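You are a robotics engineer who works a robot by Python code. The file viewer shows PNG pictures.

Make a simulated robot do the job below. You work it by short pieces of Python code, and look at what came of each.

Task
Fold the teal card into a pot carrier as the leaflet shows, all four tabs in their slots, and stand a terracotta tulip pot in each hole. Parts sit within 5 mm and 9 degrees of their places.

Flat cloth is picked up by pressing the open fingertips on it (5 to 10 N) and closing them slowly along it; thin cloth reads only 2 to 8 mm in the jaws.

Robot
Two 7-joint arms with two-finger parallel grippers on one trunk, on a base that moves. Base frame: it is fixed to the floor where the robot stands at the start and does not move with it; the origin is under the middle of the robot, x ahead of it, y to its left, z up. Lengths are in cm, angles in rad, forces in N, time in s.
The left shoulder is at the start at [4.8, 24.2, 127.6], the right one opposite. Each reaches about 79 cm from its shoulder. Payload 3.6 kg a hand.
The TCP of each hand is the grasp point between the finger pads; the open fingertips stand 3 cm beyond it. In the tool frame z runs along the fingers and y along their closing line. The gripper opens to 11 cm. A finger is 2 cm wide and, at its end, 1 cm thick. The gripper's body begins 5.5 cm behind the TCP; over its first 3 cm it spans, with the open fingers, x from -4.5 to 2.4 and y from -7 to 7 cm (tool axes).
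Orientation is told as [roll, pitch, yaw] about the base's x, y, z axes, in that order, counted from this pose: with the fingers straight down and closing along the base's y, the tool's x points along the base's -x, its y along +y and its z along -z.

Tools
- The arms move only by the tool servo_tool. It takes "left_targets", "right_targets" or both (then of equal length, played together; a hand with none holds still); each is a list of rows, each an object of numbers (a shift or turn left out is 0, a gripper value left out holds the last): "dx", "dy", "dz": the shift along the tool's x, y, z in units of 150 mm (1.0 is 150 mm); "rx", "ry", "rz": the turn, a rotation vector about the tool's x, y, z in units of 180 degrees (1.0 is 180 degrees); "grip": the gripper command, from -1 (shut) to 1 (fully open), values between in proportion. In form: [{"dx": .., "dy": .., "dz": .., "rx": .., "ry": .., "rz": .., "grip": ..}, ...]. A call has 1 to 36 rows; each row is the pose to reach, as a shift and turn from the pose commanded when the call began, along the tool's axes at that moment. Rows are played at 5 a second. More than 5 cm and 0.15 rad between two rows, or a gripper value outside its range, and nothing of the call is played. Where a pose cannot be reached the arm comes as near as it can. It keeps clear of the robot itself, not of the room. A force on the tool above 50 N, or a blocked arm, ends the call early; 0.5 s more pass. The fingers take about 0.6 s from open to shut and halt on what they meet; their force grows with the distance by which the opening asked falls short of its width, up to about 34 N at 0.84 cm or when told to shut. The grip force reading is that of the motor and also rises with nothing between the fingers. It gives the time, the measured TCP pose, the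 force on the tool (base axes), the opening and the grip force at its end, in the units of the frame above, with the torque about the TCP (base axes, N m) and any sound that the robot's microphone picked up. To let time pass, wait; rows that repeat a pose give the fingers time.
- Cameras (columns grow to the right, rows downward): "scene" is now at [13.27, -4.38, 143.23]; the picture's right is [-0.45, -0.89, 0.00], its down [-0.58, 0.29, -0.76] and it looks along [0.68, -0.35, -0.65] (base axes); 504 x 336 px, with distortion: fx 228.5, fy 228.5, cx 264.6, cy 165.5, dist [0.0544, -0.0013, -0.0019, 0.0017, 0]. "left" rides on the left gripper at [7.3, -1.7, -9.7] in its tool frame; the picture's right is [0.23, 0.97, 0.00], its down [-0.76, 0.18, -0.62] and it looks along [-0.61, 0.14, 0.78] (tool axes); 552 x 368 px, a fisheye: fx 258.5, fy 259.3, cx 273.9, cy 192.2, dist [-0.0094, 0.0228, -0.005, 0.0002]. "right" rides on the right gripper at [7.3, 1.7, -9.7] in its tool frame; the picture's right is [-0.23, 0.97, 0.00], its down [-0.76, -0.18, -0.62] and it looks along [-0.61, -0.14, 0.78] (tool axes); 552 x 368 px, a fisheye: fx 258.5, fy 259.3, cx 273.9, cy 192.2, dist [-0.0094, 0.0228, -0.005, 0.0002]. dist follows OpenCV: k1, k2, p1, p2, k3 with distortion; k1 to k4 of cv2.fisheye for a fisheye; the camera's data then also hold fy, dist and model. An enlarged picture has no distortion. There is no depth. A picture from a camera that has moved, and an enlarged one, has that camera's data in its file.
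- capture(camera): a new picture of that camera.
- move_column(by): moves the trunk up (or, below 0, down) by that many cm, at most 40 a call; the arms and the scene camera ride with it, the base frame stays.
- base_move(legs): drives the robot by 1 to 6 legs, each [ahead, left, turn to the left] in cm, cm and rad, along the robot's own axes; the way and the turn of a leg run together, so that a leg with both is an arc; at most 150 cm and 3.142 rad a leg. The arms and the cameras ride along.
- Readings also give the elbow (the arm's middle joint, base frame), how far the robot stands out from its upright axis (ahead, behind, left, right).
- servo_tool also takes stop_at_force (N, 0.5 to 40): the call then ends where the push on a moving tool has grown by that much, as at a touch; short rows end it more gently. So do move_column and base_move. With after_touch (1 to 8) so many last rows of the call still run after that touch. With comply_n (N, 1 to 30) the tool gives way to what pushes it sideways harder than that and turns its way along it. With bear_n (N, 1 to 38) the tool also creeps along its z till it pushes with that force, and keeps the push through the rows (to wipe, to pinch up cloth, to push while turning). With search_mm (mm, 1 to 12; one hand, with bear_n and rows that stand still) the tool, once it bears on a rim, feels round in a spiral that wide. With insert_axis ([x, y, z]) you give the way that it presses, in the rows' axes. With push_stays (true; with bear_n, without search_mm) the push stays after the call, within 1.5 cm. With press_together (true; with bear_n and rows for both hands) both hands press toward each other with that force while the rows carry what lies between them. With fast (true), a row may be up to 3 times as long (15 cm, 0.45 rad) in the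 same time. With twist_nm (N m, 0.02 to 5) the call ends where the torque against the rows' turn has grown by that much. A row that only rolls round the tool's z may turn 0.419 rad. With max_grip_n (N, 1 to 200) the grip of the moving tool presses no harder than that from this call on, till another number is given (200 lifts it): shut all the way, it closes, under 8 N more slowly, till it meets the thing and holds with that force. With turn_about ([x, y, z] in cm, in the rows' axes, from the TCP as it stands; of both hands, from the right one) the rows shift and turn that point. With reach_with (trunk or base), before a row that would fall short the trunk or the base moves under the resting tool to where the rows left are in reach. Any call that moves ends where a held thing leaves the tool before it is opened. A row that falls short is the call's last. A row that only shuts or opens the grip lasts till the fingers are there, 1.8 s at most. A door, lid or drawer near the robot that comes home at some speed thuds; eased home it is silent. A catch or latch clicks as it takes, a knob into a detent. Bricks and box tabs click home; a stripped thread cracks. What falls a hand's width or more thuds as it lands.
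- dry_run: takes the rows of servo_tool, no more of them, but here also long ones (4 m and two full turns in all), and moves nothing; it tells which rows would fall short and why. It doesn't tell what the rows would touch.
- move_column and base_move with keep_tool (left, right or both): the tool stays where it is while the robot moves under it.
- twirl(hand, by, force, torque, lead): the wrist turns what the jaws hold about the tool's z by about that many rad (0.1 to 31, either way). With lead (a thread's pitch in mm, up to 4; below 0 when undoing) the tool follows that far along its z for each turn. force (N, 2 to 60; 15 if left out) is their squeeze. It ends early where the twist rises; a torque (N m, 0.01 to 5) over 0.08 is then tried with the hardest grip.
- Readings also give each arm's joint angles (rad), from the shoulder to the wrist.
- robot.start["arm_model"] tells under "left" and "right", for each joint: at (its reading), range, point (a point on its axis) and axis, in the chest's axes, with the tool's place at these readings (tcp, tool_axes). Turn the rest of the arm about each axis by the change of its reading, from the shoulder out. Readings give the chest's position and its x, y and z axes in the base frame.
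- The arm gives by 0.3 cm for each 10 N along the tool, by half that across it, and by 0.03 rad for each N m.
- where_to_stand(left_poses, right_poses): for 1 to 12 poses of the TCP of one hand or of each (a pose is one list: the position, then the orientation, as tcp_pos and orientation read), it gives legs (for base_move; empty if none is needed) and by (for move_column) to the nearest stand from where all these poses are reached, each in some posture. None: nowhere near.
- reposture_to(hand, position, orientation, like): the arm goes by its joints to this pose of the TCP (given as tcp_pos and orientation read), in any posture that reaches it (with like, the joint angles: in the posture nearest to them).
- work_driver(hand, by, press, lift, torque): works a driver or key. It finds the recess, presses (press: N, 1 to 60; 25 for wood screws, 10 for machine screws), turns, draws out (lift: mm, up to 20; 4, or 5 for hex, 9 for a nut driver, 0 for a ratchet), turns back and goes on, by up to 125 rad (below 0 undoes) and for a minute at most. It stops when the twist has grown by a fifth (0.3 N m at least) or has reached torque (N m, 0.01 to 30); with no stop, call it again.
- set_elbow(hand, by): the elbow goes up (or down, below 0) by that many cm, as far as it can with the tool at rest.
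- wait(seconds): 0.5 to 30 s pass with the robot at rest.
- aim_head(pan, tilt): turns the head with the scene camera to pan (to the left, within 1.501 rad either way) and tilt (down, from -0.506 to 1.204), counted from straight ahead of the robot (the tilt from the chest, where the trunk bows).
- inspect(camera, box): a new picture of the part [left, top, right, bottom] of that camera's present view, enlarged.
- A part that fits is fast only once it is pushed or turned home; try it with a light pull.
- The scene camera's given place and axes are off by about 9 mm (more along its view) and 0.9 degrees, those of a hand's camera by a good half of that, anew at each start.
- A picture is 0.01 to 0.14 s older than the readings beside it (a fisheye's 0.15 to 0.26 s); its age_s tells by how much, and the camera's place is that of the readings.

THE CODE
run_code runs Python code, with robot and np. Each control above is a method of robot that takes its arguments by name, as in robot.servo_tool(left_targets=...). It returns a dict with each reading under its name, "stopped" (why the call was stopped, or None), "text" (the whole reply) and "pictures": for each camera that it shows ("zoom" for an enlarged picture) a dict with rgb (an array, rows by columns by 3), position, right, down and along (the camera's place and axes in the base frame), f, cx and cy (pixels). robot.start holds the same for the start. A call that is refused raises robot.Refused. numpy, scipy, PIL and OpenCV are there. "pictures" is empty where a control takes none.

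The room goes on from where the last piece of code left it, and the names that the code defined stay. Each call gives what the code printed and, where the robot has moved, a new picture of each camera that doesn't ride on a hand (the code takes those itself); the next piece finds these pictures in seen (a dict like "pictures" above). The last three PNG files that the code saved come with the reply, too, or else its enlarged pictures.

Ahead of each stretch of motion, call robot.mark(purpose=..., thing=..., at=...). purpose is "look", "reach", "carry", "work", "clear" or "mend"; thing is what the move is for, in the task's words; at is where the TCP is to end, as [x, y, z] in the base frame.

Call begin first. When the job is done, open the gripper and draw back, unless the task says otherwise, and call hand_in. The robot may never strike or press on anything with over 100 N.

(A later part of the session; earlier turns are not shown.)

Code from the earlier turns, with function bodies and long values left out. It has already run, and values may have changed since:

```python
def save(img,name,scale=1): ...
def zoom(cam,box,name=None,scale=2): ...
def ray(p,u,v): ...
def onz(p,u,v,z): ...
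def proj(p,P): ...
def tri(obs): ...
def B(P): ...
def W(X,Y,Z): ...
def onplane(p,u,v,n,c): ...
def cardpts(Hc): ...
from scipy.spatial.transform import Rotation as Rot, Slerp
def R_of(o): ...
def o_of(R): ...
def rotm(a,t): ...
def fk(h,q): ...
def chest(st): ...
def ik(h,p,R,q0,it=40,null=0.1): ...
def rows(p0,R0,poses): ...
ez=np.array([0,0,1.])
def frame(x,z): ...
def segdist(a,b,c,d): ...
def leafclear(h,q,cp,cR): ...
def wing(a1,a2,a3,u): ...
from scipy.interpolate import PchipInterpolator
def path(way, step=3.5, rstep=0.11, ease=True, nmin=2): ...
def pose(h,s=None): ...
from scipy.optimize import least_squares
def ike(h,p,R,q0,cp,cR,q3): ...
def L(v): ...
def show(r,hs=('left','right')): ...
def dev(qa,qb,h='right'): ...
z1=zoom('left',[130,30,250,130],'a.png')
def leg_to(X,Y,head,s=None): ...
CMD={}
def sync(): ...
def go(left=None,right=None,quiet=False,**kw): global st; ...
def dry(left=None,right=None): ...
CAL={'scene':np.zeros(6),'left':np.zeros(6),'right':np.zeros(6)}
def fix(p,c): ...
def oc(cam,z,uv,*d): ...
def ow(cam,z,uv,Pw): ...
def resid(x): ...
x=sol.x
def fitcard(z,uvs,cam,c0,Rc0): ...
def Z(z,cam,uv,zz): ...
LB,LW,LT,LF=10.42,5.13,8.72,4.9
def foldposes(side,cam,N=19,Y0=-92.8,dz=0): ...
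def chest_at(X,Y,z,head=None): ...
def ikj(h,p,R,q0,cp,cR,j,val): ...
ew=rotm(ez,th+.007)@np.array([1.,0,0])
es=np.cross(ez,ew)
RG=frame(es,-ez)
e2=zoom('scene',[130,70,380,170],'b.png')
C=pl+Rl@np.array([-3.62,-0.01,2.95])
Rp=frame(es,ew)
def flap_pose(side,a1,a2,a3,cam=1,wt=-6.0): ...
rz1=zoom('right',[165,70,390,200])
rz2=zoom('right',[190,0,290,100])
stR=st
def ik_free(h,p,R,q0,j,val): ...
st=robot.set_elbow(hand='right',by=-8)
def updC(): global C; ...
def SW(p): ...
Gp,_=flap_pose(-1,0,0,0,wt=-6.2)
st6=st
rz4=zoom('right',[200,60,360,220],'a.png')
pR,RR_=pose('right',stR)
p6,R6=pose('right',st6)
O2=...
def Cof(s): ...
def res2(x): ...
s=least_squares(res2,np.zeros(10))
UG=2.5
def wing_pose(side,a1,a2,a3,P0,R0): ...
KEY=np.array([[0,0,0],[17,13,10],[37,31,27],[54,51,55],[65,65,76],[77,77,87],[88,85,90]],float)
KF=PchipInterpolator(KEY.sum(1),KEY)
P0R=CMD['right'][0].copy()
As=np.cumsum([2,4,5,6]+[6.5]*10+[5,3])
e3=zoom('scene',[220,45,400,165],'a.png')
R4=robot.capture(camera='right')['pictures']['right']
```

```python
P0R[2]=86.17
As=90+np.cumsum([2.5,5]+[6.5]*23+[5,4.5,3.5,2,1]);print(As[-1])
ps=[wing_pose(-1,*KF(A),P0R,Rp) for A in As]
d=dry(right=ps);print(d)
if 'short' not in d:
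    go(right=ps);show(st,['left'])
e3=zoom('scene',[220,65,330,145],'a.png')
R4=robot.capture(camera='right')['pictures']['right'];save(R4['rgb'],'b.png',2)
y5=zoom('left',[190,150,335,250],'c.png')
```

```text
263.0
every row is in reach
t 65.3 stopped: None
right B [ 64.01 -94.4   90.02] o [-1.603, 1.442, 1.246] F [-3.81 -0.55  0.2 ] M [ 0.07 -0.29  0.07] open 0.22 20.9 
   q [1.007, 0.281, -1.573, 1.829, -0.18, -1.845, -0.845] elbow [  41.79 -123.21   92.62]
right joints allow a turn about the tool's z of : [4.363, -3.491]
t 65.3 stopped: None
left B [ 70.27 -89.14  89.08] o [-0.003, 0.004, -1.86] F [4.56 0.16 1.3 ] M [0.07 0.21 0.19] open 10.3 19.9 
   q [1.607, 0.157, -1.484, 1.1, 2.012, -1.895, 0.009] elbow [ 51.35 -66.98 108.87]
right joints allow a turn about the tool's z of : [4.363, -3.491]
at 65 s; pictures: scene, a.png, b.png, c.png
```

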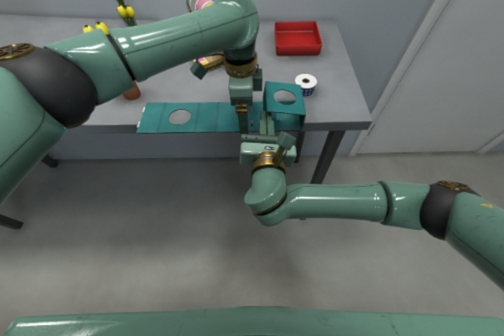

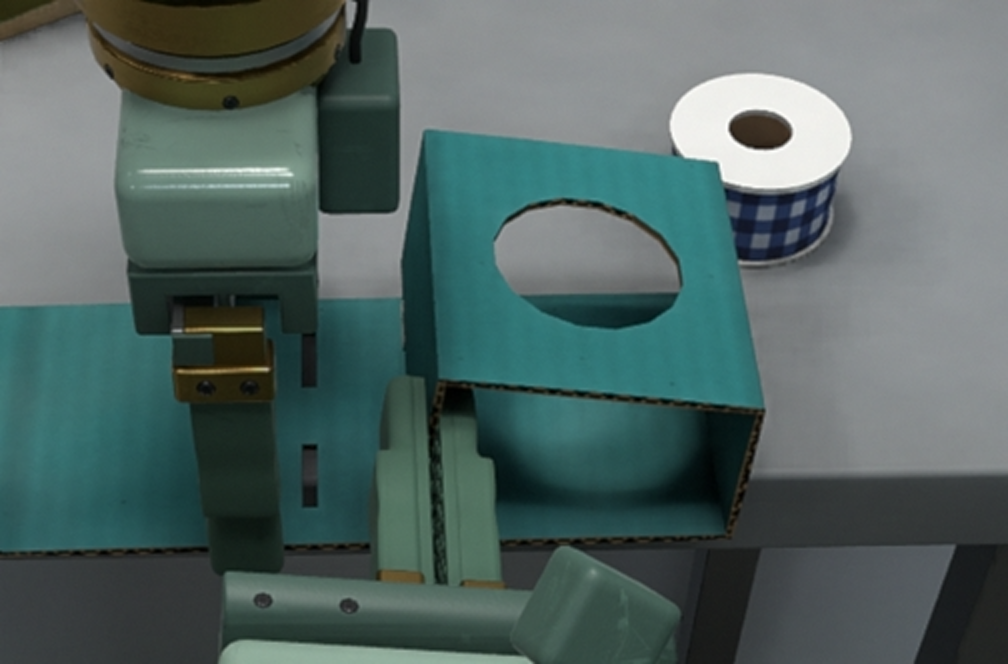

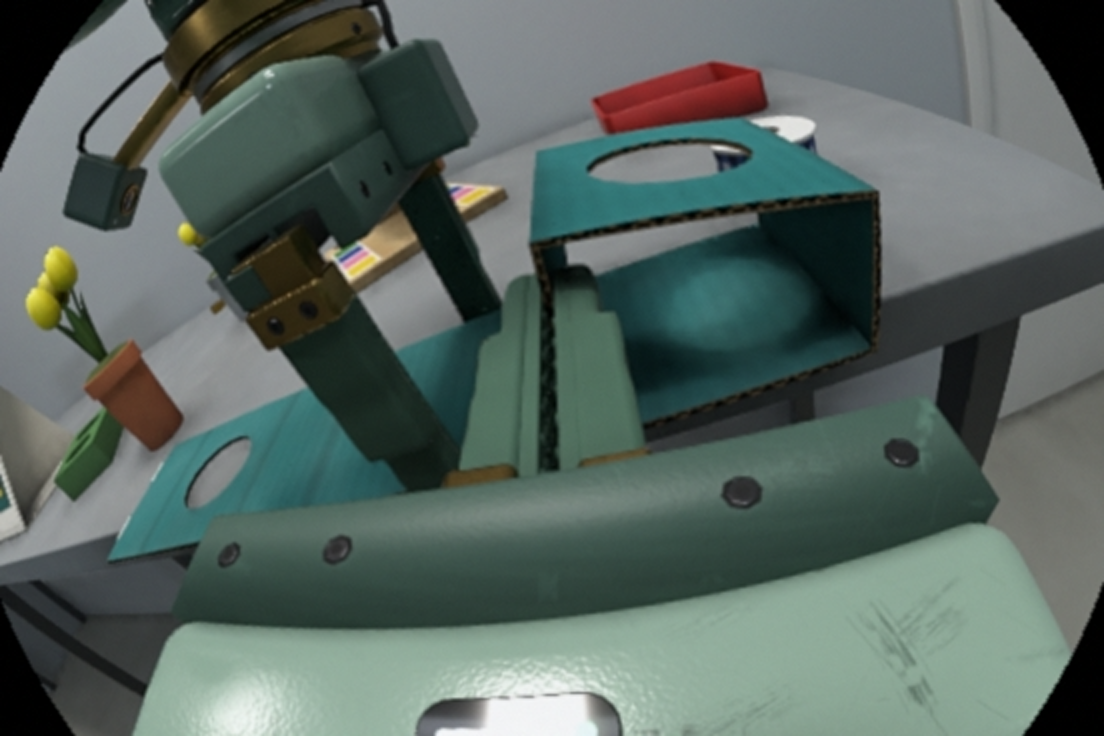

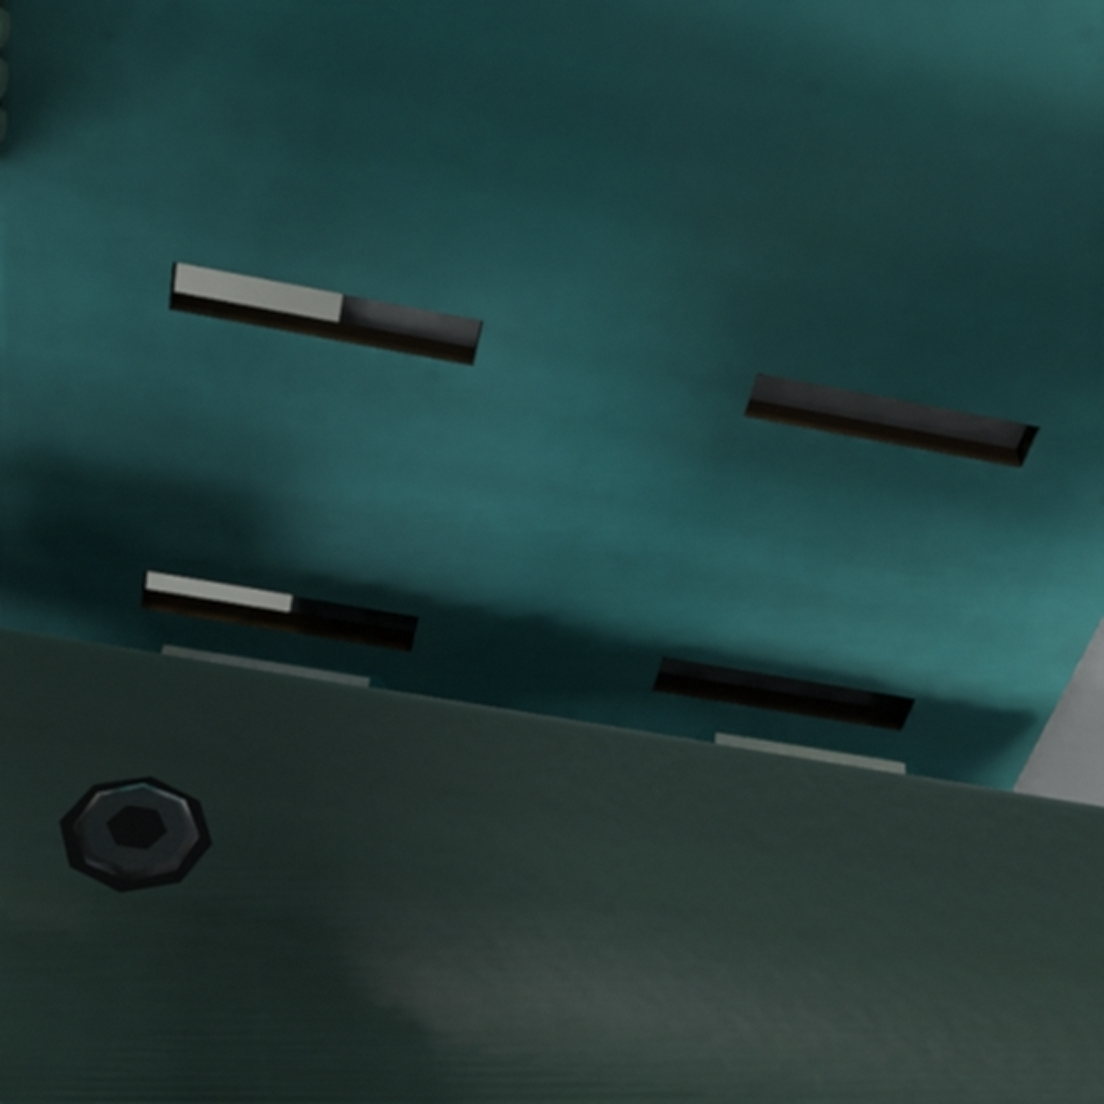

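```python
C0=x[12:15];ew0=np.array([np.cos(x[15]),np.sin(x[15]),0]);es0=np.cross(ez,ew0)
for uv in [(981,663),(989,667),(966,723),(957,719),(920,811),(928,815),(907,866),(899,862),(1003,605),(880,908)]:
    p=Z(z1,'left',uv,C0[2]);print(round((p-C0)@es0,2),round((p-C0)@ew0,2),end=' | ')
print()
uv6=[(173,262),(483,321),(474,366),(168,309),(760,373),(1041,427),(1022,467),(744,415),(143,570),(419,618),(412,651),(140,605),(663,658),(915,700),(902,730),(652,689)]
updC()
c_,Rc_,e=fitcard(y5,uv6,'left',C,np.stack([ew,es,ez],1));print(SW(c_),e)
def on_s(z,cam,uv,s_,c,Rc):
    o,d=ray(fix(z,cam),uv[0]/2-.25,uv[1]/2-.25);o=Rc.T@(o-c);d=Rc.T@d;p=o+d*(s_-o[1])/d[1];return p[[1,0,2]]
for s_ in (-.9,-1.2,-1.5):
    print([on_s(y5,'left',uv,s_,c_,Rc_) for uv in [(163,645),(370,678),(716,733),(906,764)]])
# scene: box corners on the near-edge plane, relative to the left slot and base edge
def on_w(z,cam,uv,w_):
    o,d=ray(fix(z,cam),uv[0]/2-.25,uv[1]/2-.25);return SW(o+d*(w_-(o-C)@ew)/(d@ew))
for uv in [(302,445),(317,445),(303,507),(318,507),(302,386),(318,386),(100,547),(600,537),(380,298)]: print('base',SW(Z(e3,'scene',uv,C[2]+.27)))
for uv in [(730,537),(761,411),(442,384)]: print('near',on_w(e3,'scene',uv,-5.17))
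for uv in [(425,129),(718,163),(402,258)]: print('far',on_w(e3,'scene',uv,5.17))
print(SW(pose('right')[0]),SW(CMD['right'][0]),Rot.from_matrix(pose('right')[1]@CMD['right'][1].T).as_rotvec()@np.stack([es,ew,ez],1)*100)
```

```text
29.2 -3.35 | 29.46 -3.36 | 29.46 -1.52 | 29.17 -1.5 | 29.18 1.66 | 29.45 1.66 | 29.45 3.51 | 29.18 3.52 | 29.16 -5.16 | 29.17 5.25 | 
[-0.07  0.17  0.01] 0.8539254234680413
[array([-0.9 , -3.37,  1.52]), array([-0.9 , -1.59,  1.52]), array([-0.9 ,  1.51,  1.51]), array([-0.9 ,  3.3 ,  1.52])]
[array([-1.2 , -3.4 ,  1.21]), array([-1.2 , -1.58,  1.21]), array([-1.2 ,  1.61,  1.21]), array([-1.2 ,  3.44,  1.22])]
[array([-1.5 , -3.44,  0.91]), array([-1.5 , -1.57,  0.91]), array([-1.5 ,  1.7 ,  0.91]), array([-1.5 ,  3.57,  0.92])]
base [ 2.08 -1.26  0.27]
base [ 1.63 -1.27  0.27]
base [ 2.04 -3.76  0.27]
base [ 1.6  -3.77  0.27]
base [2.09 1.23 0.27]
base [1.59 1.22 0.27]
base [ 7.9  -5.19  0.27]
base [-6.61 -5.1   0.27]
base [-0.39  5.12  0.27]
near [-10.4   -5.17   0.26]
near [-10.5   -5.17   5.31]
near [-1.86 -5.17  6.45]
far [-1.74  5.17  6.56]
far [-10.53   5.17   5.27]
far [-1.09  5.17  1.83]
[-1.6 -6.3  3.9] [-1.6  -6.21  3.76] [-0.41  0.66  0.14]
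at 65 s; pictures: none, as the robot has not moved
```

```python
def tip_pose(side,tip,A,R0):
    a=np.radians(A);d=side*es*np.cos(a)+ez*np.sin(a)
    return (tip-2.7*d,rotm(ew,side*a)@R0)
a=np.radians(263);tip0=CMD['right'][0]+2.7*(-es*np.cos(a)+ez*np.sin(a))
tipS=tip0-0.36*es-1.2*ez-0.15*ew   # tab tip at the slot's mouth
go(right=[tip_pose(-1,tip0+t*(tipS+.12*ez-tip0),263+t*4.7,Rp) for t in (.2,.45,.7,.9,1)]);show(st,['left'])
e3=zoom('scene',[220,65,330,145],'a.png')
y5=zoom('left',[190,150,335,250],'c.png')
```

```text
t 67.2 stopped: None
right B [ 63.88 -94.57  89.07] o [-1.527, 1.53, 1.323] F [ 1.18  0.26 -0.9 ] M [ 0.05 -0.42 -0.05] open 0.22 20.9 
   q [1.009, 0.279, -1.6, 1.805, -0.178, -1.852, -0.894] elbow [  41.79 -123.21   92.62]
right joints allow a turn about the tool's z of : [4.538, -3.316]
t 67.2 stopped: None
left B [ 70.24 -89.15  89.07] o [-0.006, 0.005, -1.869] F [0.35 0.21 2.2 ] M [ 0.08  0.3  -0.04] open 10.3 19.7 
   q [1.607, 0.157, -1.484, 1.101, 2.018, -1.899, 0.005] elbow [ 51.35 -66.98 108.87]
right joints allow a turn about the tool's z of : [4.538, -3.316]
at 67 s; pictures: scene, a.png, c.png
```

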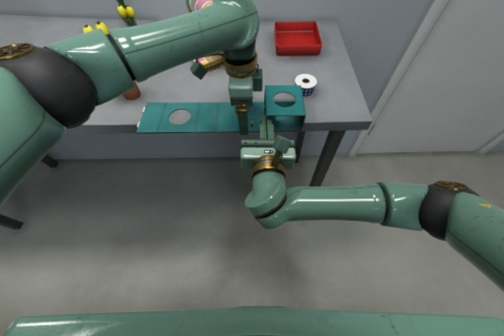

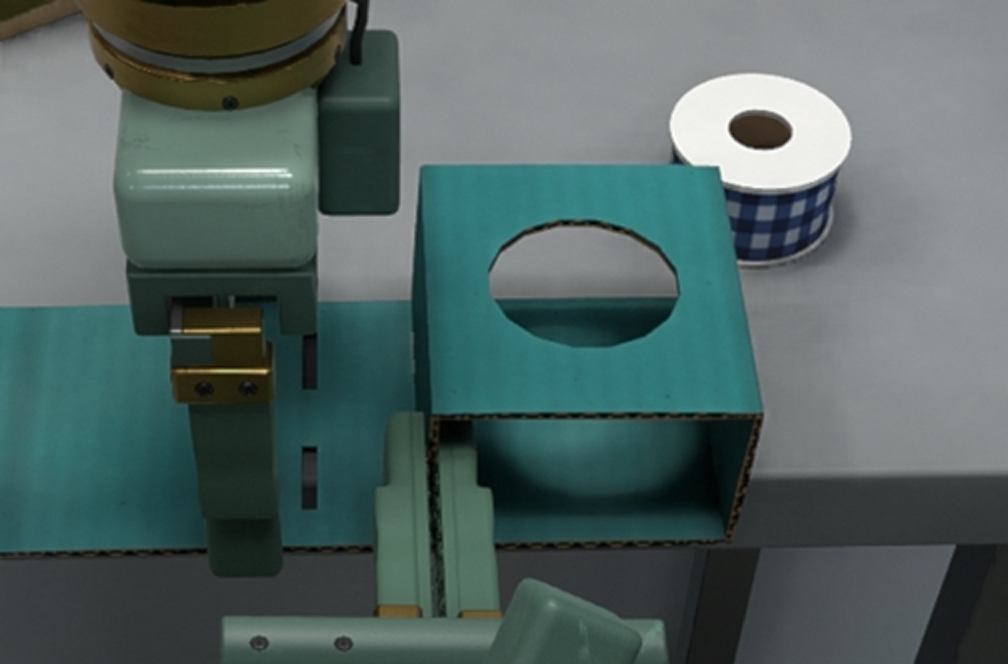

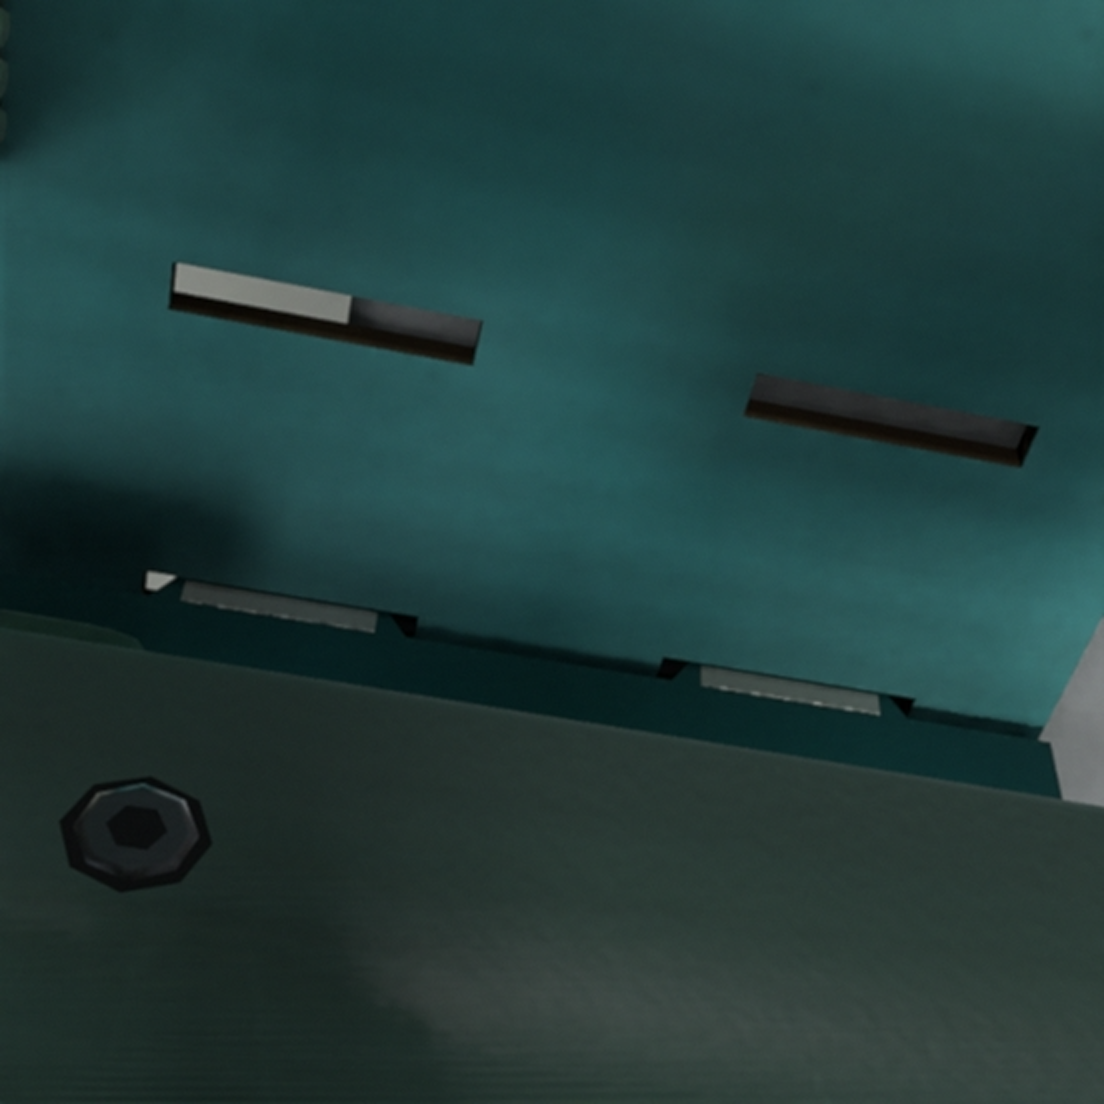

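```python
updC()
c_,Rc_,e=fitcard(y5,uv6,'left',C,np.stack([ew,es,ez],1));print(SW(c_),e)
for s_ in (-1.3,-1.5,-1.7):
    print([on_s(y5,'left',uv,s_,c_,Rc_) for uv in [(185,580),(379,613),(700,667),(880,697),(180,600),(880,716),(1050,741)]])
for uv in [(302,447),(317,447),(303,509),(318,509),(302,389),(318,389),(100,549),(600,540),(380,301)]: print('base',SW(Z(e3,'scene',uv,C[2]+.27)))
for uv in [(731,540),(759,415),(436,418)]: print('near',on_w(e3,'scene',uv,-5.25))
for uv in [(421,166),(719,167)]: print('far',on_w(e3,'scene',uv,5.07))
e4=zoom('scene',[248,88,284,128],'a.png')
y6=zoom('left',[195,190,255,230]);save(np.clip(y6['rgb']*2.,0,255).astype(np.uint8),'b.png',2)
```

```text
[0.03 0.07 0.02] 0.8480604403059715
[array([-1.3 , -3.38,  0.24]), array([-1.3 , -1.58,  0.25]), array([-1.3 ,  1.51,  0.27]), array([-1.3 ,  3.32,  0.27]), array([-1.3 , -3.38,  0.51]), array([-1.3 ,  3.29,  0.53]), array([-1.3 ,  5.04,  0.49])]
[array([-1.5 , -3.4 ,  0.02]), array([-1.5 , -1.58,  0.04]), array([-1.5 ,  1.57,  0.05]), array([-1.5 ,  3.41,  0.05]), array([-1.5, -3.4,  0.3]), array([-1.5 ,  3.38,  0.32]), array([-1.5 ,  5.15,  0.28])]
[array([-1.7 , -3.42, -0.19]), array([-1.7 , -1.57, -0.18]), array([-1.7 ,  1.63, -0.16]), array([-1.7 ,  3.5 , -0.16]), array([-1.7 , -3.42,  0.09]), array([-1.7 ,  3.47,  0.11]), array([-1.7 ,  5.27,  0.07])]
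base [ 2.1  -1.24  0.27]
base [ 1.65 -1.25  0.27]
base [ 2.06 -3.74  0.27]
base [ 1.62 -3.75  0.27]
base [2.1  1.2  0.27]
base [1.61 1.19 0.27]
base [ 7.92 -5.17  0.27]
base [-6.58 -5.11  0.27]
base [-0.37  5.09  0.27]
near [-10.39  -5.25   0.34]
near [-10.4   -5.25   5.35]
near [-1.7  -5.25  5.4 ]
far [-1.62  5.07  5.43]
far [-10.52   5.07   5.29]
at 67 s; pictures: a.png, b.png
```

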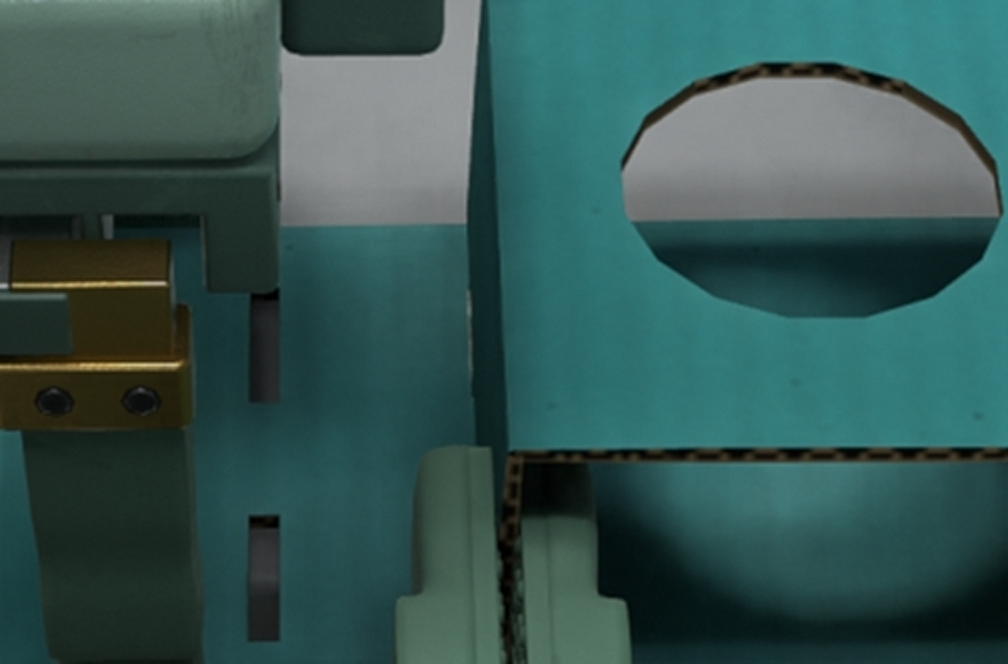

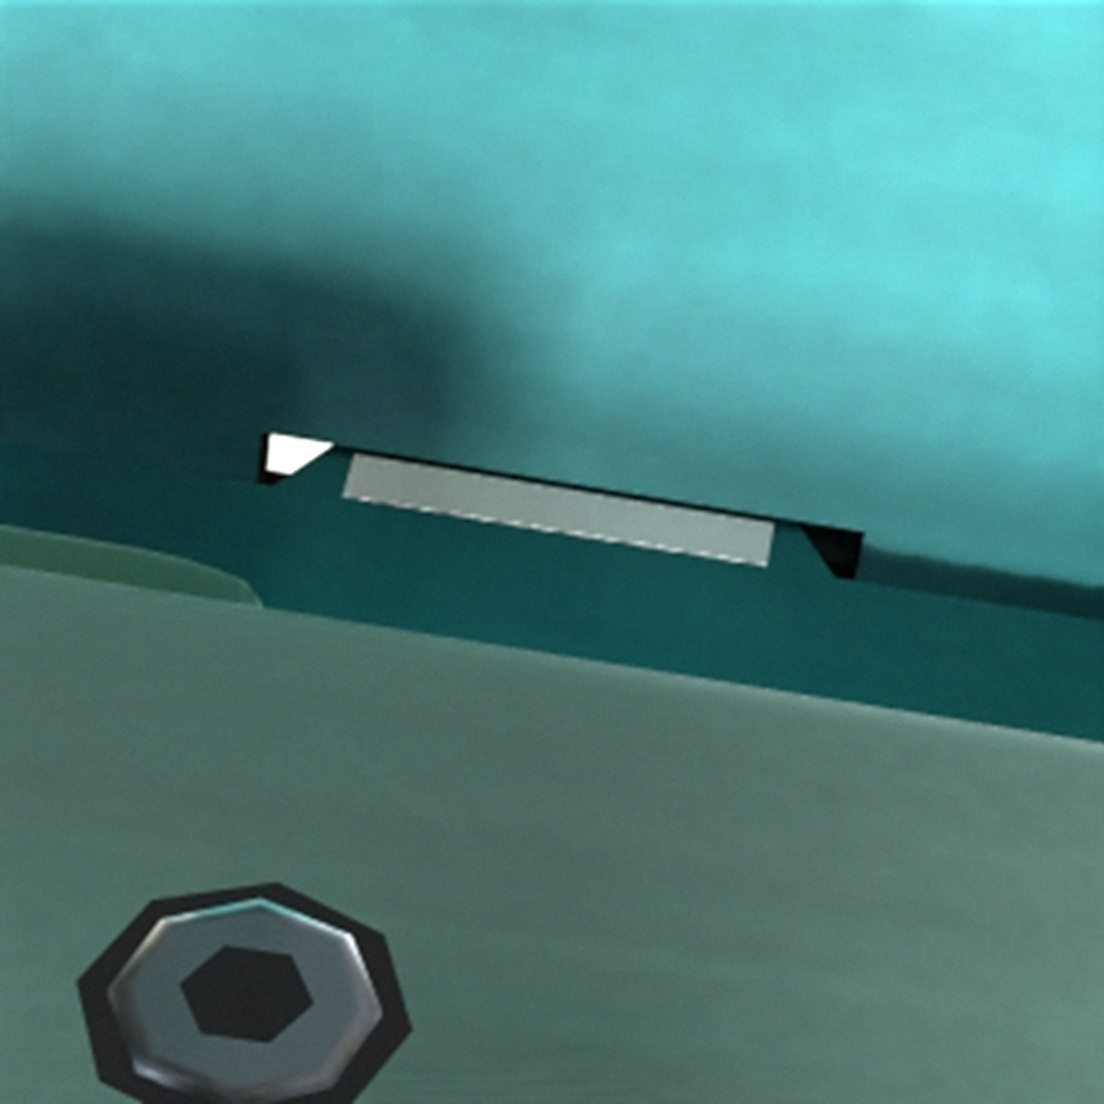

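```python
tipS=tipS-0.05*es
robot.mark(purpose='work',thing='right tabs into their slots',at=L(tip_pose(-1,tipS-.3*ez,270,Rp)[0]))
go(right=[tip_pose(-1,tipS+dz*ez,A,Rp) for dz,A in [(.05,268.3),(-.05,268.9),(-.15,269.5),(-.25,270),(-.35,270),(-.45,270),(-.55,270),(-.55,270)]],stop_at_force=14);show(st,['left'])
e3=zoom('scene',[220,65,330,145],'a.png')
y5=zoom('left',[190,150,335,250]);save(np.clip(y5['rgb']*1.6,0,255).astype(np.uint8),'c.png',2)
```

```text
t 69.2 stopped: None
right B [ 63.79 -94.43  88.68] o [-2.011, 1.558, 0.837] F [ 0.99 -0.84  9.8 ] M [ 0.24 -0.48 -0.01] open 0.2 21.3 
   q [1.007, 0.274, -1.609, 1.789, -0.187, -1.852, -0.906] elbow [  41.82 -123.18   92.33]
right joints allow a turn about the tool's z of : [4.712, -3.316]
heard : click, click
t 69.2 stopped: None
left B [ 70.22 -89.16  89.02] o [0.003, 0.003, -1.866] F [-0.36 -0.53 -1.5 ] M [ 0.14 -0.02  0.  ] open 10.3 19.5 
   q [1.604, 0.161, -1.485, 1.112, 2.004, -1.89, 0.007] elbow [ 51.67 -66.72 109.15]
right joints allow a turn about the tool's z of : [4.712, -3.316]
heard : click, click
at 69 s; pictures: scene, a.png, c.png
```

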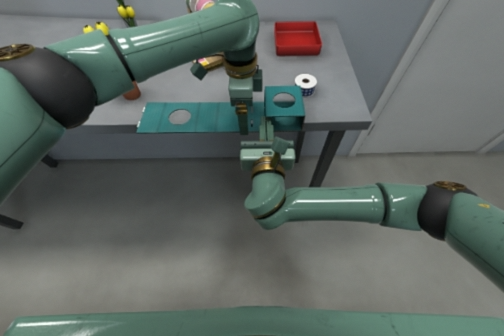

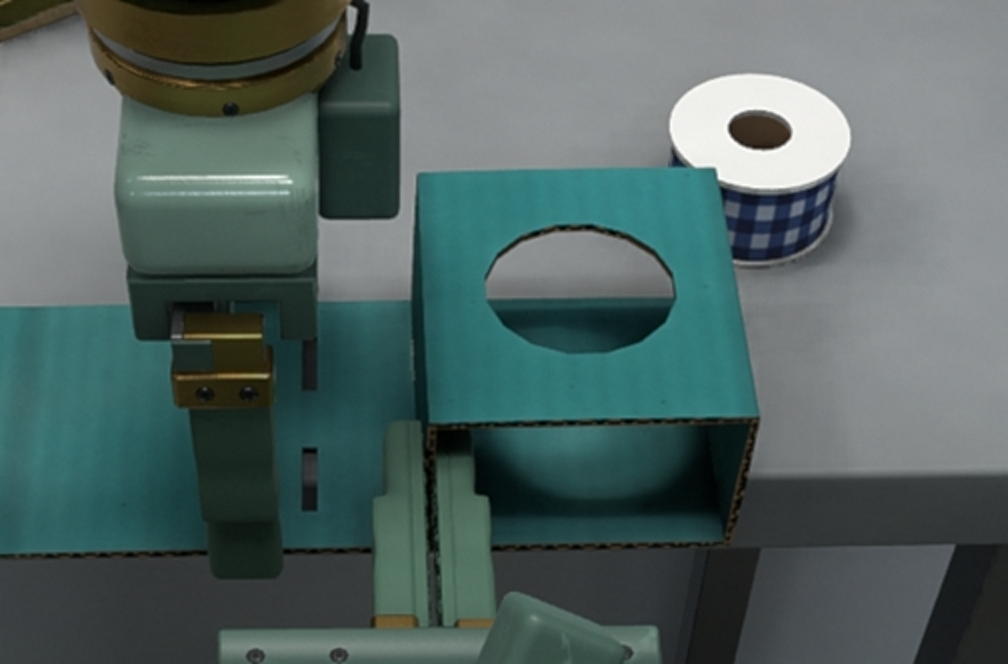

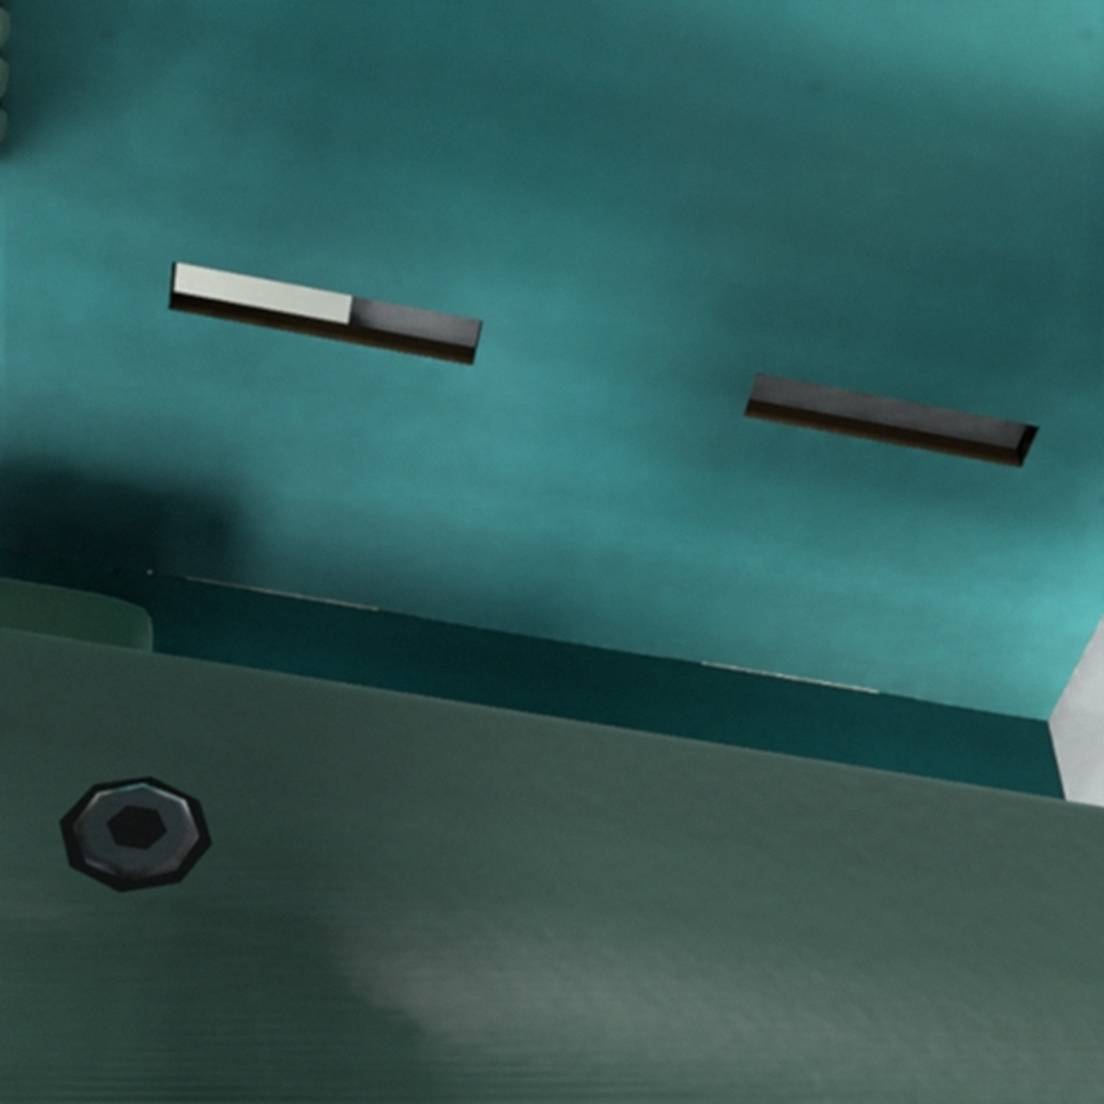

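```python
go(right=[tip_pose(-1,tipS+dz*ez+.05*es,270,Rp) for dz in (-.3,-.1,.05,.15,.15,.15)]);show(st,['left'])
y5=zoom('left',[190,150,335,250]);save(np.clip(y5['rgb']*1.6,0,255).astype(np.uint8),'c.png',2)
```

```text
t 70.5 stopped: None
right B [ 63.85 -94.48  88.95] o [-0.783, 1.559, 2.067] F [ 1.81 -1.11 -2.1 ] M [ 0.18 -0.28 -0.01] open 0.2 21.4 
   q [1.011, 0.278, -1.6, 1.808, -0.168, -1.855, -0.927] elbow [  41.63 -123.14   92.43]
left_mean force : [-1.91, 0.52, 2.49]
right_mean force : [1.57, -0.08, -2.35]
right joints allow a turn about the tool's z of : [4.538, -3.316]
t 70.5 stopped: None
left B [ 70.3  -89.12  89.1 ] o [-0.009, -0.007, -1.868] F [-2.75  0.09  2.1 ] M [-0.16  0.29 -0.07] open 10.3 19.2 
   q [1.606, 0.164, -1.477, 1.108, 2.018, -1.892, -0.002] elbow [ 51.39 -66.92 108.9 ]
left_mean force : [-1.91, 0.52, 2.49]
right_mean force : [1.57, -0.08, -2.35]
right joints allow a turn about the tool's z of : [4.538, -3.316]
at 71 s; pictures: scene, c.png
```

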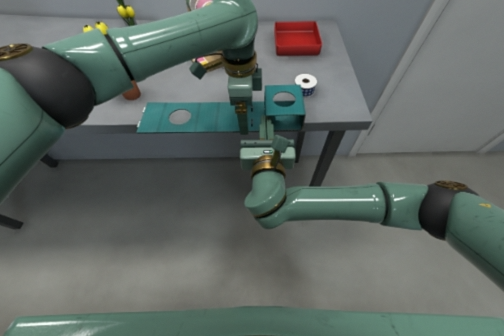

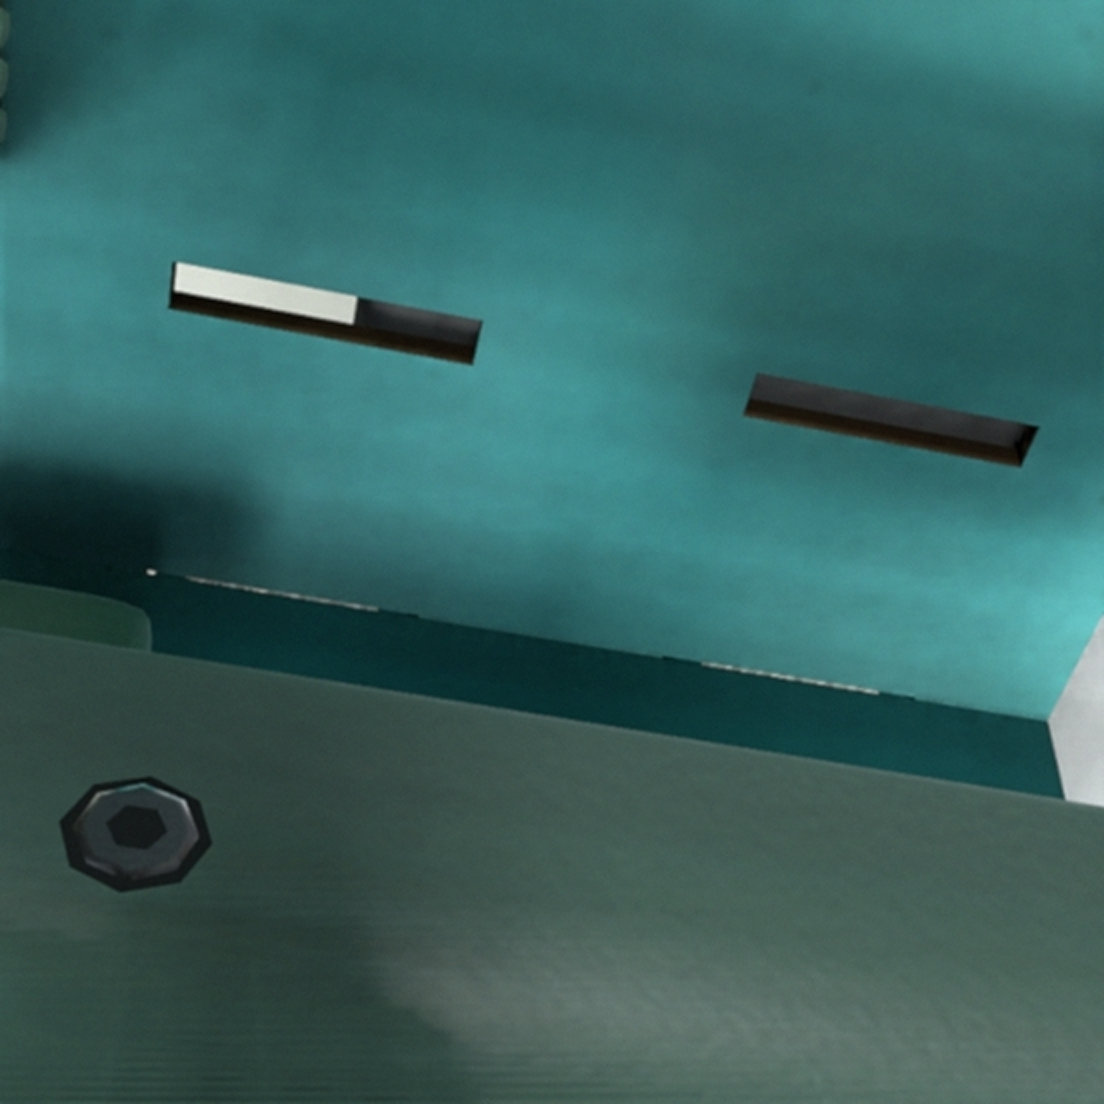

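```python
C=Cof(st6);C[2]=86.32;print(B(C))   # C: top face of the base
def K(s,w,z): return C+s*es+w*ew+z*ez
def RLt(t): return rotm(es,-np.pi/2*t)@RG@rotm(ez,-np.pi*t)
RpL=frame(-es,ew);print(np.abs(RLt(1)-RpL).max())
RGr=frame(-es,-ez)
def timed(way,n):
    # way: (row, p, R, opening); pchip in rows
    T=[w[0] for w in way];fp=PchipInterpolator(T,[w[1] for w in way]);Rs=Rot.from_matrix([w[2] for w in way])
    arc=np.r_[0,np.cumsum((Rs[:-1].inv()*Rs[1:]).magnitude()+1e-6)];fa=PchipInterpolator(T,arc);fr=Slerp(arc,Rs)
    gs=[(w[0],w[3]) for w in way if len(w)>3 and w[3] is not None]
    ps=[(fp(i),fr(np.clip(fa(i),0,arc[-1])).as_matrix(),float(np.interp(i,*zip(*gs))) if gs else None) for i in range(n+1)]
    rr=Rot.from_matrix([p[1] for p in ps]);print('max step',np.linalg.norm(np.diff([p[0] for p in ps],axis=0),axis=1).max().round(2),(rr[:-1].inv()*rr[1:]).magnitude().max().round(3))
    return ps[1:]
pr0,Rr0=tip_pose(-1,tipS+.05*es,270,Rp)
wl=[(0,K(4.6,0,5.5),RG,11),(3,K(8,-.5,8),RLt(.05),11),(10,K(16,-4,10),RLt(.3),9),(17,K(22,-9,9),RLt(.55),6),(24,K(26,-12.5,4.5),RLt(.8),3.5),(29,K(26.77,-12.3,.8),RLt(.97),3),(31,K(26.77,-11,-.15),RLt(1),3)]
sl=Slerp([0,1],Rot.from_matrix([Rr0,RGr]))
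wr=[(0,pr0-3*ew,Rr0,1.6),(4,K(-2.8,-11,4),Rr0,1.8),(13,K(-6,-11,10.5),sl(.3).as_matrix(),6),(22,K(-6,-4,14),sl(.75).as_matrix(),11),(28,K(-6,0,12.5),RGr,11),(31,K(-6,0,10),RGr,11)]
psl,psr=timed(wl,31),timed(wr,31)
print(dry(left=psl+[(K(26.77,-6.2,-.15),RpL)],right=psr+[(K(-6,0,2.8),RGr)]))
cp,cR=chest(st);q=np.array(st['left_joint angles'])
for i,(p,R,_) in enumerate(psl):
    q,e=ik_free('left',p,R,q,2,-1.48)
    if i%4==2: print(i,q)
for v in (-1.2,-.9,-.6,-.4,-.3,-.2,0): q,e=ik_free('left',p,R,q,2,v);print(q,B(cp+cR@fk('left',q)[2][3]))
```

```text
[ 70.29 -92.81  86.32]
1.477860628356672e-16
max step 1.51 0.141
max step 1.08 0.115
right hand would fall short: row 18, 19, 20, 21, 22, 23, 24, 25, 26, 27, 28, 29, 30, 31, 32 (row 18: the arm would meet the robot's body; short by 0.9 cm and 0.087 rad; another posture of the arm reaches the last pose; with reach_with the robot looks for a place from which the rows are in reach)
2 [ 1.7   0.34 -1.48  1.36  2.05 -1.93  0.25]
6 [ 1.71  0.59 -1.48  1.73  1.84 -1.79  0.73]
10 [ 1.66  0.79 -1.48  2.05  1.55 -1.75  1.31]
14 [ 1.54  0.99 -1.48  2.32  1.19 -1.67  1.83]
18 [ 1.33  1.15 -1.48  2.48  0.73 -1.59  2.34]
22 [ 1.01  1.24 -1.48  2.49  0.13 -1.5   2.92]
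26 [ 0.79  1.19 -1.48  2.33 -0.37 -1.49  3.58]
30 [ 0.73  1.09 -1.48  2.15 -0.58 -1.51  3.99]
[ 0.5   1.07 -1.2   2.15 -0.66 -1.38  3.88] [ 27.32 -42.8   97.3 ]
[ 0.25  0.99 -0.9   2.15 -0.75 -1.21  3.74] [ 24.01 -43.82  94.86]
[ 0.03  0.85 -0.6   2.15 -0.85 -0.99  3.55] [ 19.89 -46.3   91.71]
[-0.09  0.69 -0.4   2.15 -0.91 -0.78  3.36] [ 16.6  -49.62  89.09]
[-0.14  0.58 -0.3   2.15 -0.93 -0.65  3.23] [ 14.9  -52.11  87.66]
[-0.17  0.46 -0.2   2.15 -0.91 -0.51  3.05] [ 13.32 -55.28  86.26]
[-0.21  0.16 -0.    2.15 -0.39 -0.24  2.21] [ 11.36 -63.61  84.14]
at 71 s; pictures: scene
```

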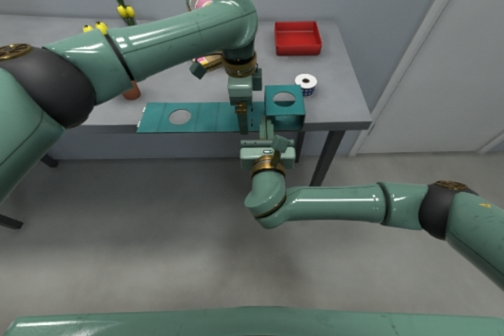

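```python
q=np.array(st['right_joint angles'])
def camclear(h,q):
    p,R,pts,_=fk(h,q);c=p+R@np.array([8.3,1.7 if h=='right' else -1.7,-11]);return segdist(pts[4],pts[5],c,c)
for i,(p,R,_) in enumerate(psr):
    q,e=ik_free('right',p,R,q,2,-1.6)
    if i%3==2: print(i,q,round(camclear('right',q),1))
print('left now',camclear('left',st['left_joint angles']))
def RRt(tp,tr): return rotm(es,np.pi/2*tp)@Rr0@rotm(ez,np.pi/2*tr)
print(np.abs(RRt(1,1)-RGr).max())
cands={}
for name,(a,b) in dict(pitchfirst=((.55,.05),(.98,.5)),rollfirst=((.15,.55),(.65,1.0)),roll2=((.15,.7),(.65,1.2))).items():
    wr=[(0,pr0-3*ew,Rr0,1.6),(4,K(-2.8,-10.5,4),Rr0,1.8),(13,K(-6,-10,9.5),RRt(*a),6),(22,K(-6,-4,13),RRt(*b),11),(29,K(-6,0,11.5),RGr,11),(31,K(-6,0,10),RGr,11)]
    cands[name]=timed(wr,31)
    print(name,dry(left=psl+[(K(26.77,-6.2,-.15),RpL)],right=cands[name]+[(K(-6,0,2.8),RGr)]))
```

```text
2 [ 0.93  0.32 -1.6   1.96 -0.2  -1.97 -0.96] 11.5
5 [ 0.98  0.33 -1.6   2.04 -0.07 -2.08 -0.91] 11.4
8 [ 1.12  0.29 -1.6   2.11  0.44 -2.47 -0.55] 10.6
11 [ 1.2   0.25 -1.49  2.14  1.35 -3.14  0.2 ] 9.4
14 [ 0.86  0.03 -1.01  2.09  1.09 -3.14 -0.18] 10.9
17 [ 0.79 -0.29 -0.64  1.91  0.91 -3.14 -0.37] 11.3
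20 [  0.9   -0.53  -0.31   1.66  25.94 -28.27  24.77] 11.3
23 [  1.09  -0.64   0.03   1.4   25.93 -28.27  24.9 ] 11.0
26 [  1.87   0.17  -1.6    1.13  27.43 -27.1   25.12] 8.5
29 [  1.83   0.17  -1.6    1.12  27.4  -27.06  25.11] 8.7
left now 8.770030741928641
1.6061179100344683e-16
max step 0.95 0.149
pitchfirst right hand would fall short: row 15, 16, 17, 18, 19, 20, 21, 22, 23, 24, 25, 26, 27, 28, 29, 30, 31, 32 (row 15: the arm would meet the robot's body; short by 0.6 cm and 0.105 rad; another posture of the arm reaches the last pose; with reach_with the robot looks for a place from which the rows are in reach)
max step 0.95 0.132
rollfirst every row is in reach
max step 0.95 0.165
roll2 every row is in reach
at 71 s; pictures: scene
```

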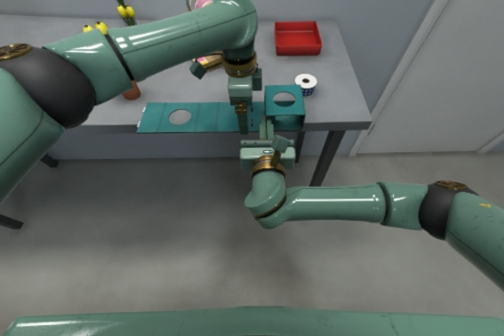

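```python
qa,_=ik_free('right',K(-2.8,-10.5,4),Rr0,np.array(st['right_joint angles']),2,-1.6)
qb,_=ik_free('right',K(-6,0,11.5),RGr,np.array([1.8,.17,-1.6,1.12,2.27,-1.93,0]),2,-1.6);print(qa,qb)
def jb(t):
    p,R,_,_=fk('right',qa+t*(qb-qa));return cp+cR@p,Rot.from_matrix(cR@R).as_matrix()
for t in (.25,.5,.75): print(SW(jb(t)[0]),B(jb(t)[1][:,2]))
wr=[(0,pr0-3*ew,Rr0,1.6),(3,K(-2.8,-10.5,4),jb(.03)[1],1.6),(9,K(-6,-10,9),jb(.25)[1],3),(15,K(-8,-7,12),jb(.5)[1],7),(21,K(-8,-3,13),jb(.75)[1],11),(29,K(-6,0,10.8),RGr,11),(31,K(-6,0,10),RGr,11)]
psr=timed(wr,31)
q=np.array(st['right_joint angles'])
def handpts(h,p,R,op):
    P=[[x_,s_*(op/2+d),z_] for x_ in(-1,1) for s_ in(-1,1) for d in(0,1.3) for z_ in(3.1,1,-1,-3,-5)]
    P+=[[x_,y_,z_] for x_ in(-2.4,2.4) for y_ in(-7,-3.5,0,3.5,7) for z_ in(-5.5,-11)]+[[-4.5,y_,-8] for y_ in(-2,2)]+[[9.5,0,-10.5],[7,0,-9],[0,0,-19]]
    return p+np.array(P)@R.T
def boxd(P,lo,hi): 
    S=np.array([SW(p) for p in P]);return np.linalg.norm(np.maximum(0,np.maximum(np.array(lo)-S,S-np.array(hi))),axis=1).min()
for i in range(31):
    q,e=ik_free('right',psr[i][0],psr[i][1],q,2,-1.6)
    Pl,Pr=handpts('left',*psl[i]),handpts('right',*psr[i])
    if i%2==0: print(i,q,np.array([boxd(Pr,(-10.6,-5.2,-.3),(-1.5,5.2,5.2)),boxd(Pl,(-30,-2.5,-4.5),(99,50,0)),boxd(Pl,(-30,-5.2,-.3),(30,5,.3)),boxd(Pl,(29,4,0),(38,12,16)),np.linalg.norm(Pl[:,None]-Pr[None],axis=2).min()]))
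print(dry(left=psl+[(K(26.77,-6.2,-.15),RpL)],right=psr+[(K(-6,0,2.8),RGr)]))
```

```text
[ 0.95  0.33 -1.6   1.97 -0.18 -1.97 -0.96] [ 1.84  0.17 -1.6   1.11  2.28 -1.94 -0.02]
[-5.37 -3.09 -0.91] [ 0.92 -0.15 -0.37]
[-8.75  0.74 -1.48] [ 0.66 -0.31 -0.68]
[-9.43  1.29  2.55] [ 0.31 -0.28 -0.91]
max step 1.1 0.102
0 [ 0.94  0.3  -1.6   1.91 -0.19 -1.94 -0.95] [ 1.58  3.5   2.99 14.57  4.37]
2 [ 0.97  0.32 -1.6   1.99 -0.09 -2.02 -0.94] [ 2.15  5.32  4.21 13.67  6.74]
4 [ 1.05  0.33 -1.6   2.06  0.15 -2.17 -0.85] [ 2.18  5.86  4.72 13.96  8.75]
6 [ 1.18  0.32 -1.6   2.13  0.56 -2.41 -0.62] [ 2.11  6.2   5.08 10.85  7.78]
8 [ 1.34  0.32 -1.6   2.17  1.02 -2.6  -0.33] [2.64 6.49 5.15 9.6  8.22]
10 [ 1.48  0.31 -1.6   2.14  1.38 -2.7  -0.07] [3.21 6.65 5.34 8.59 9.43]
12 [ 1.61  0.31 -1.6   2.07  1.6  -2.62  0.02] [3.81 7.06 5.78 8.33 9.83]
14 [ 1.72  0.3  -1.6   1.96  1.73 -2.48  0.01] [ 4.09  7.42  6.24  9.32 11.69]
16 [ 1.78  0.29 -1.6   1.84  1.83 -2.35  0.02] [ 4.18  7.75  5.98 10.76 15.  ]
18 [ 1.83  0.27 -1.6   1.69  1.93 -2.24  0.  ] [ 4.17  7.8   5.54 12.01 19.58]
20 [ 1.86  0.24 -1.6   1.54  2.02 -2.17 -0.01] [ 4.21  7.9   5.38 13.03 22.81]
22 [ 1.87  0.22 -1.6   1.41  2.1  -2.09 -0.02] [ 3.95  7.91  5.28 13.26 25.09]
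24 [ 1.86  0.2  -1.6   1.27  2.18 -2.01 -0.02] [ 3.56  7.55  4.89 13.22 27.34]
26 [ 1.84  0.18 -1.6   1.16  2.24 -1.96 -0.03] [ 3.1   7.11  4.4  13.23 29.19]
28 [ 1.83  0.17 -1.6   1.12  2.26 -1.93 -0.03] [ 2.52  6.77  4.09 13.15 28.43]
30 [ 1.81  0.17 -1.6   1.12  2.24 -1.91 -0.03] [ 1.73  5.4   2.9  11.96 27.6 ]
right hand would fall short: row 17, 18, 19, 20, 21, 22, 23, 24, 25, 26, 27, 28, 29, 30, 31, 32 (row 17: the arm would meet the robot's body; short by 0.7 cm and 0.087 rad; another posture of the arm reaches the last pose; with reach_with the robot looks for a place from which the rows are in reach)
at 71 s; pictures: scene
```

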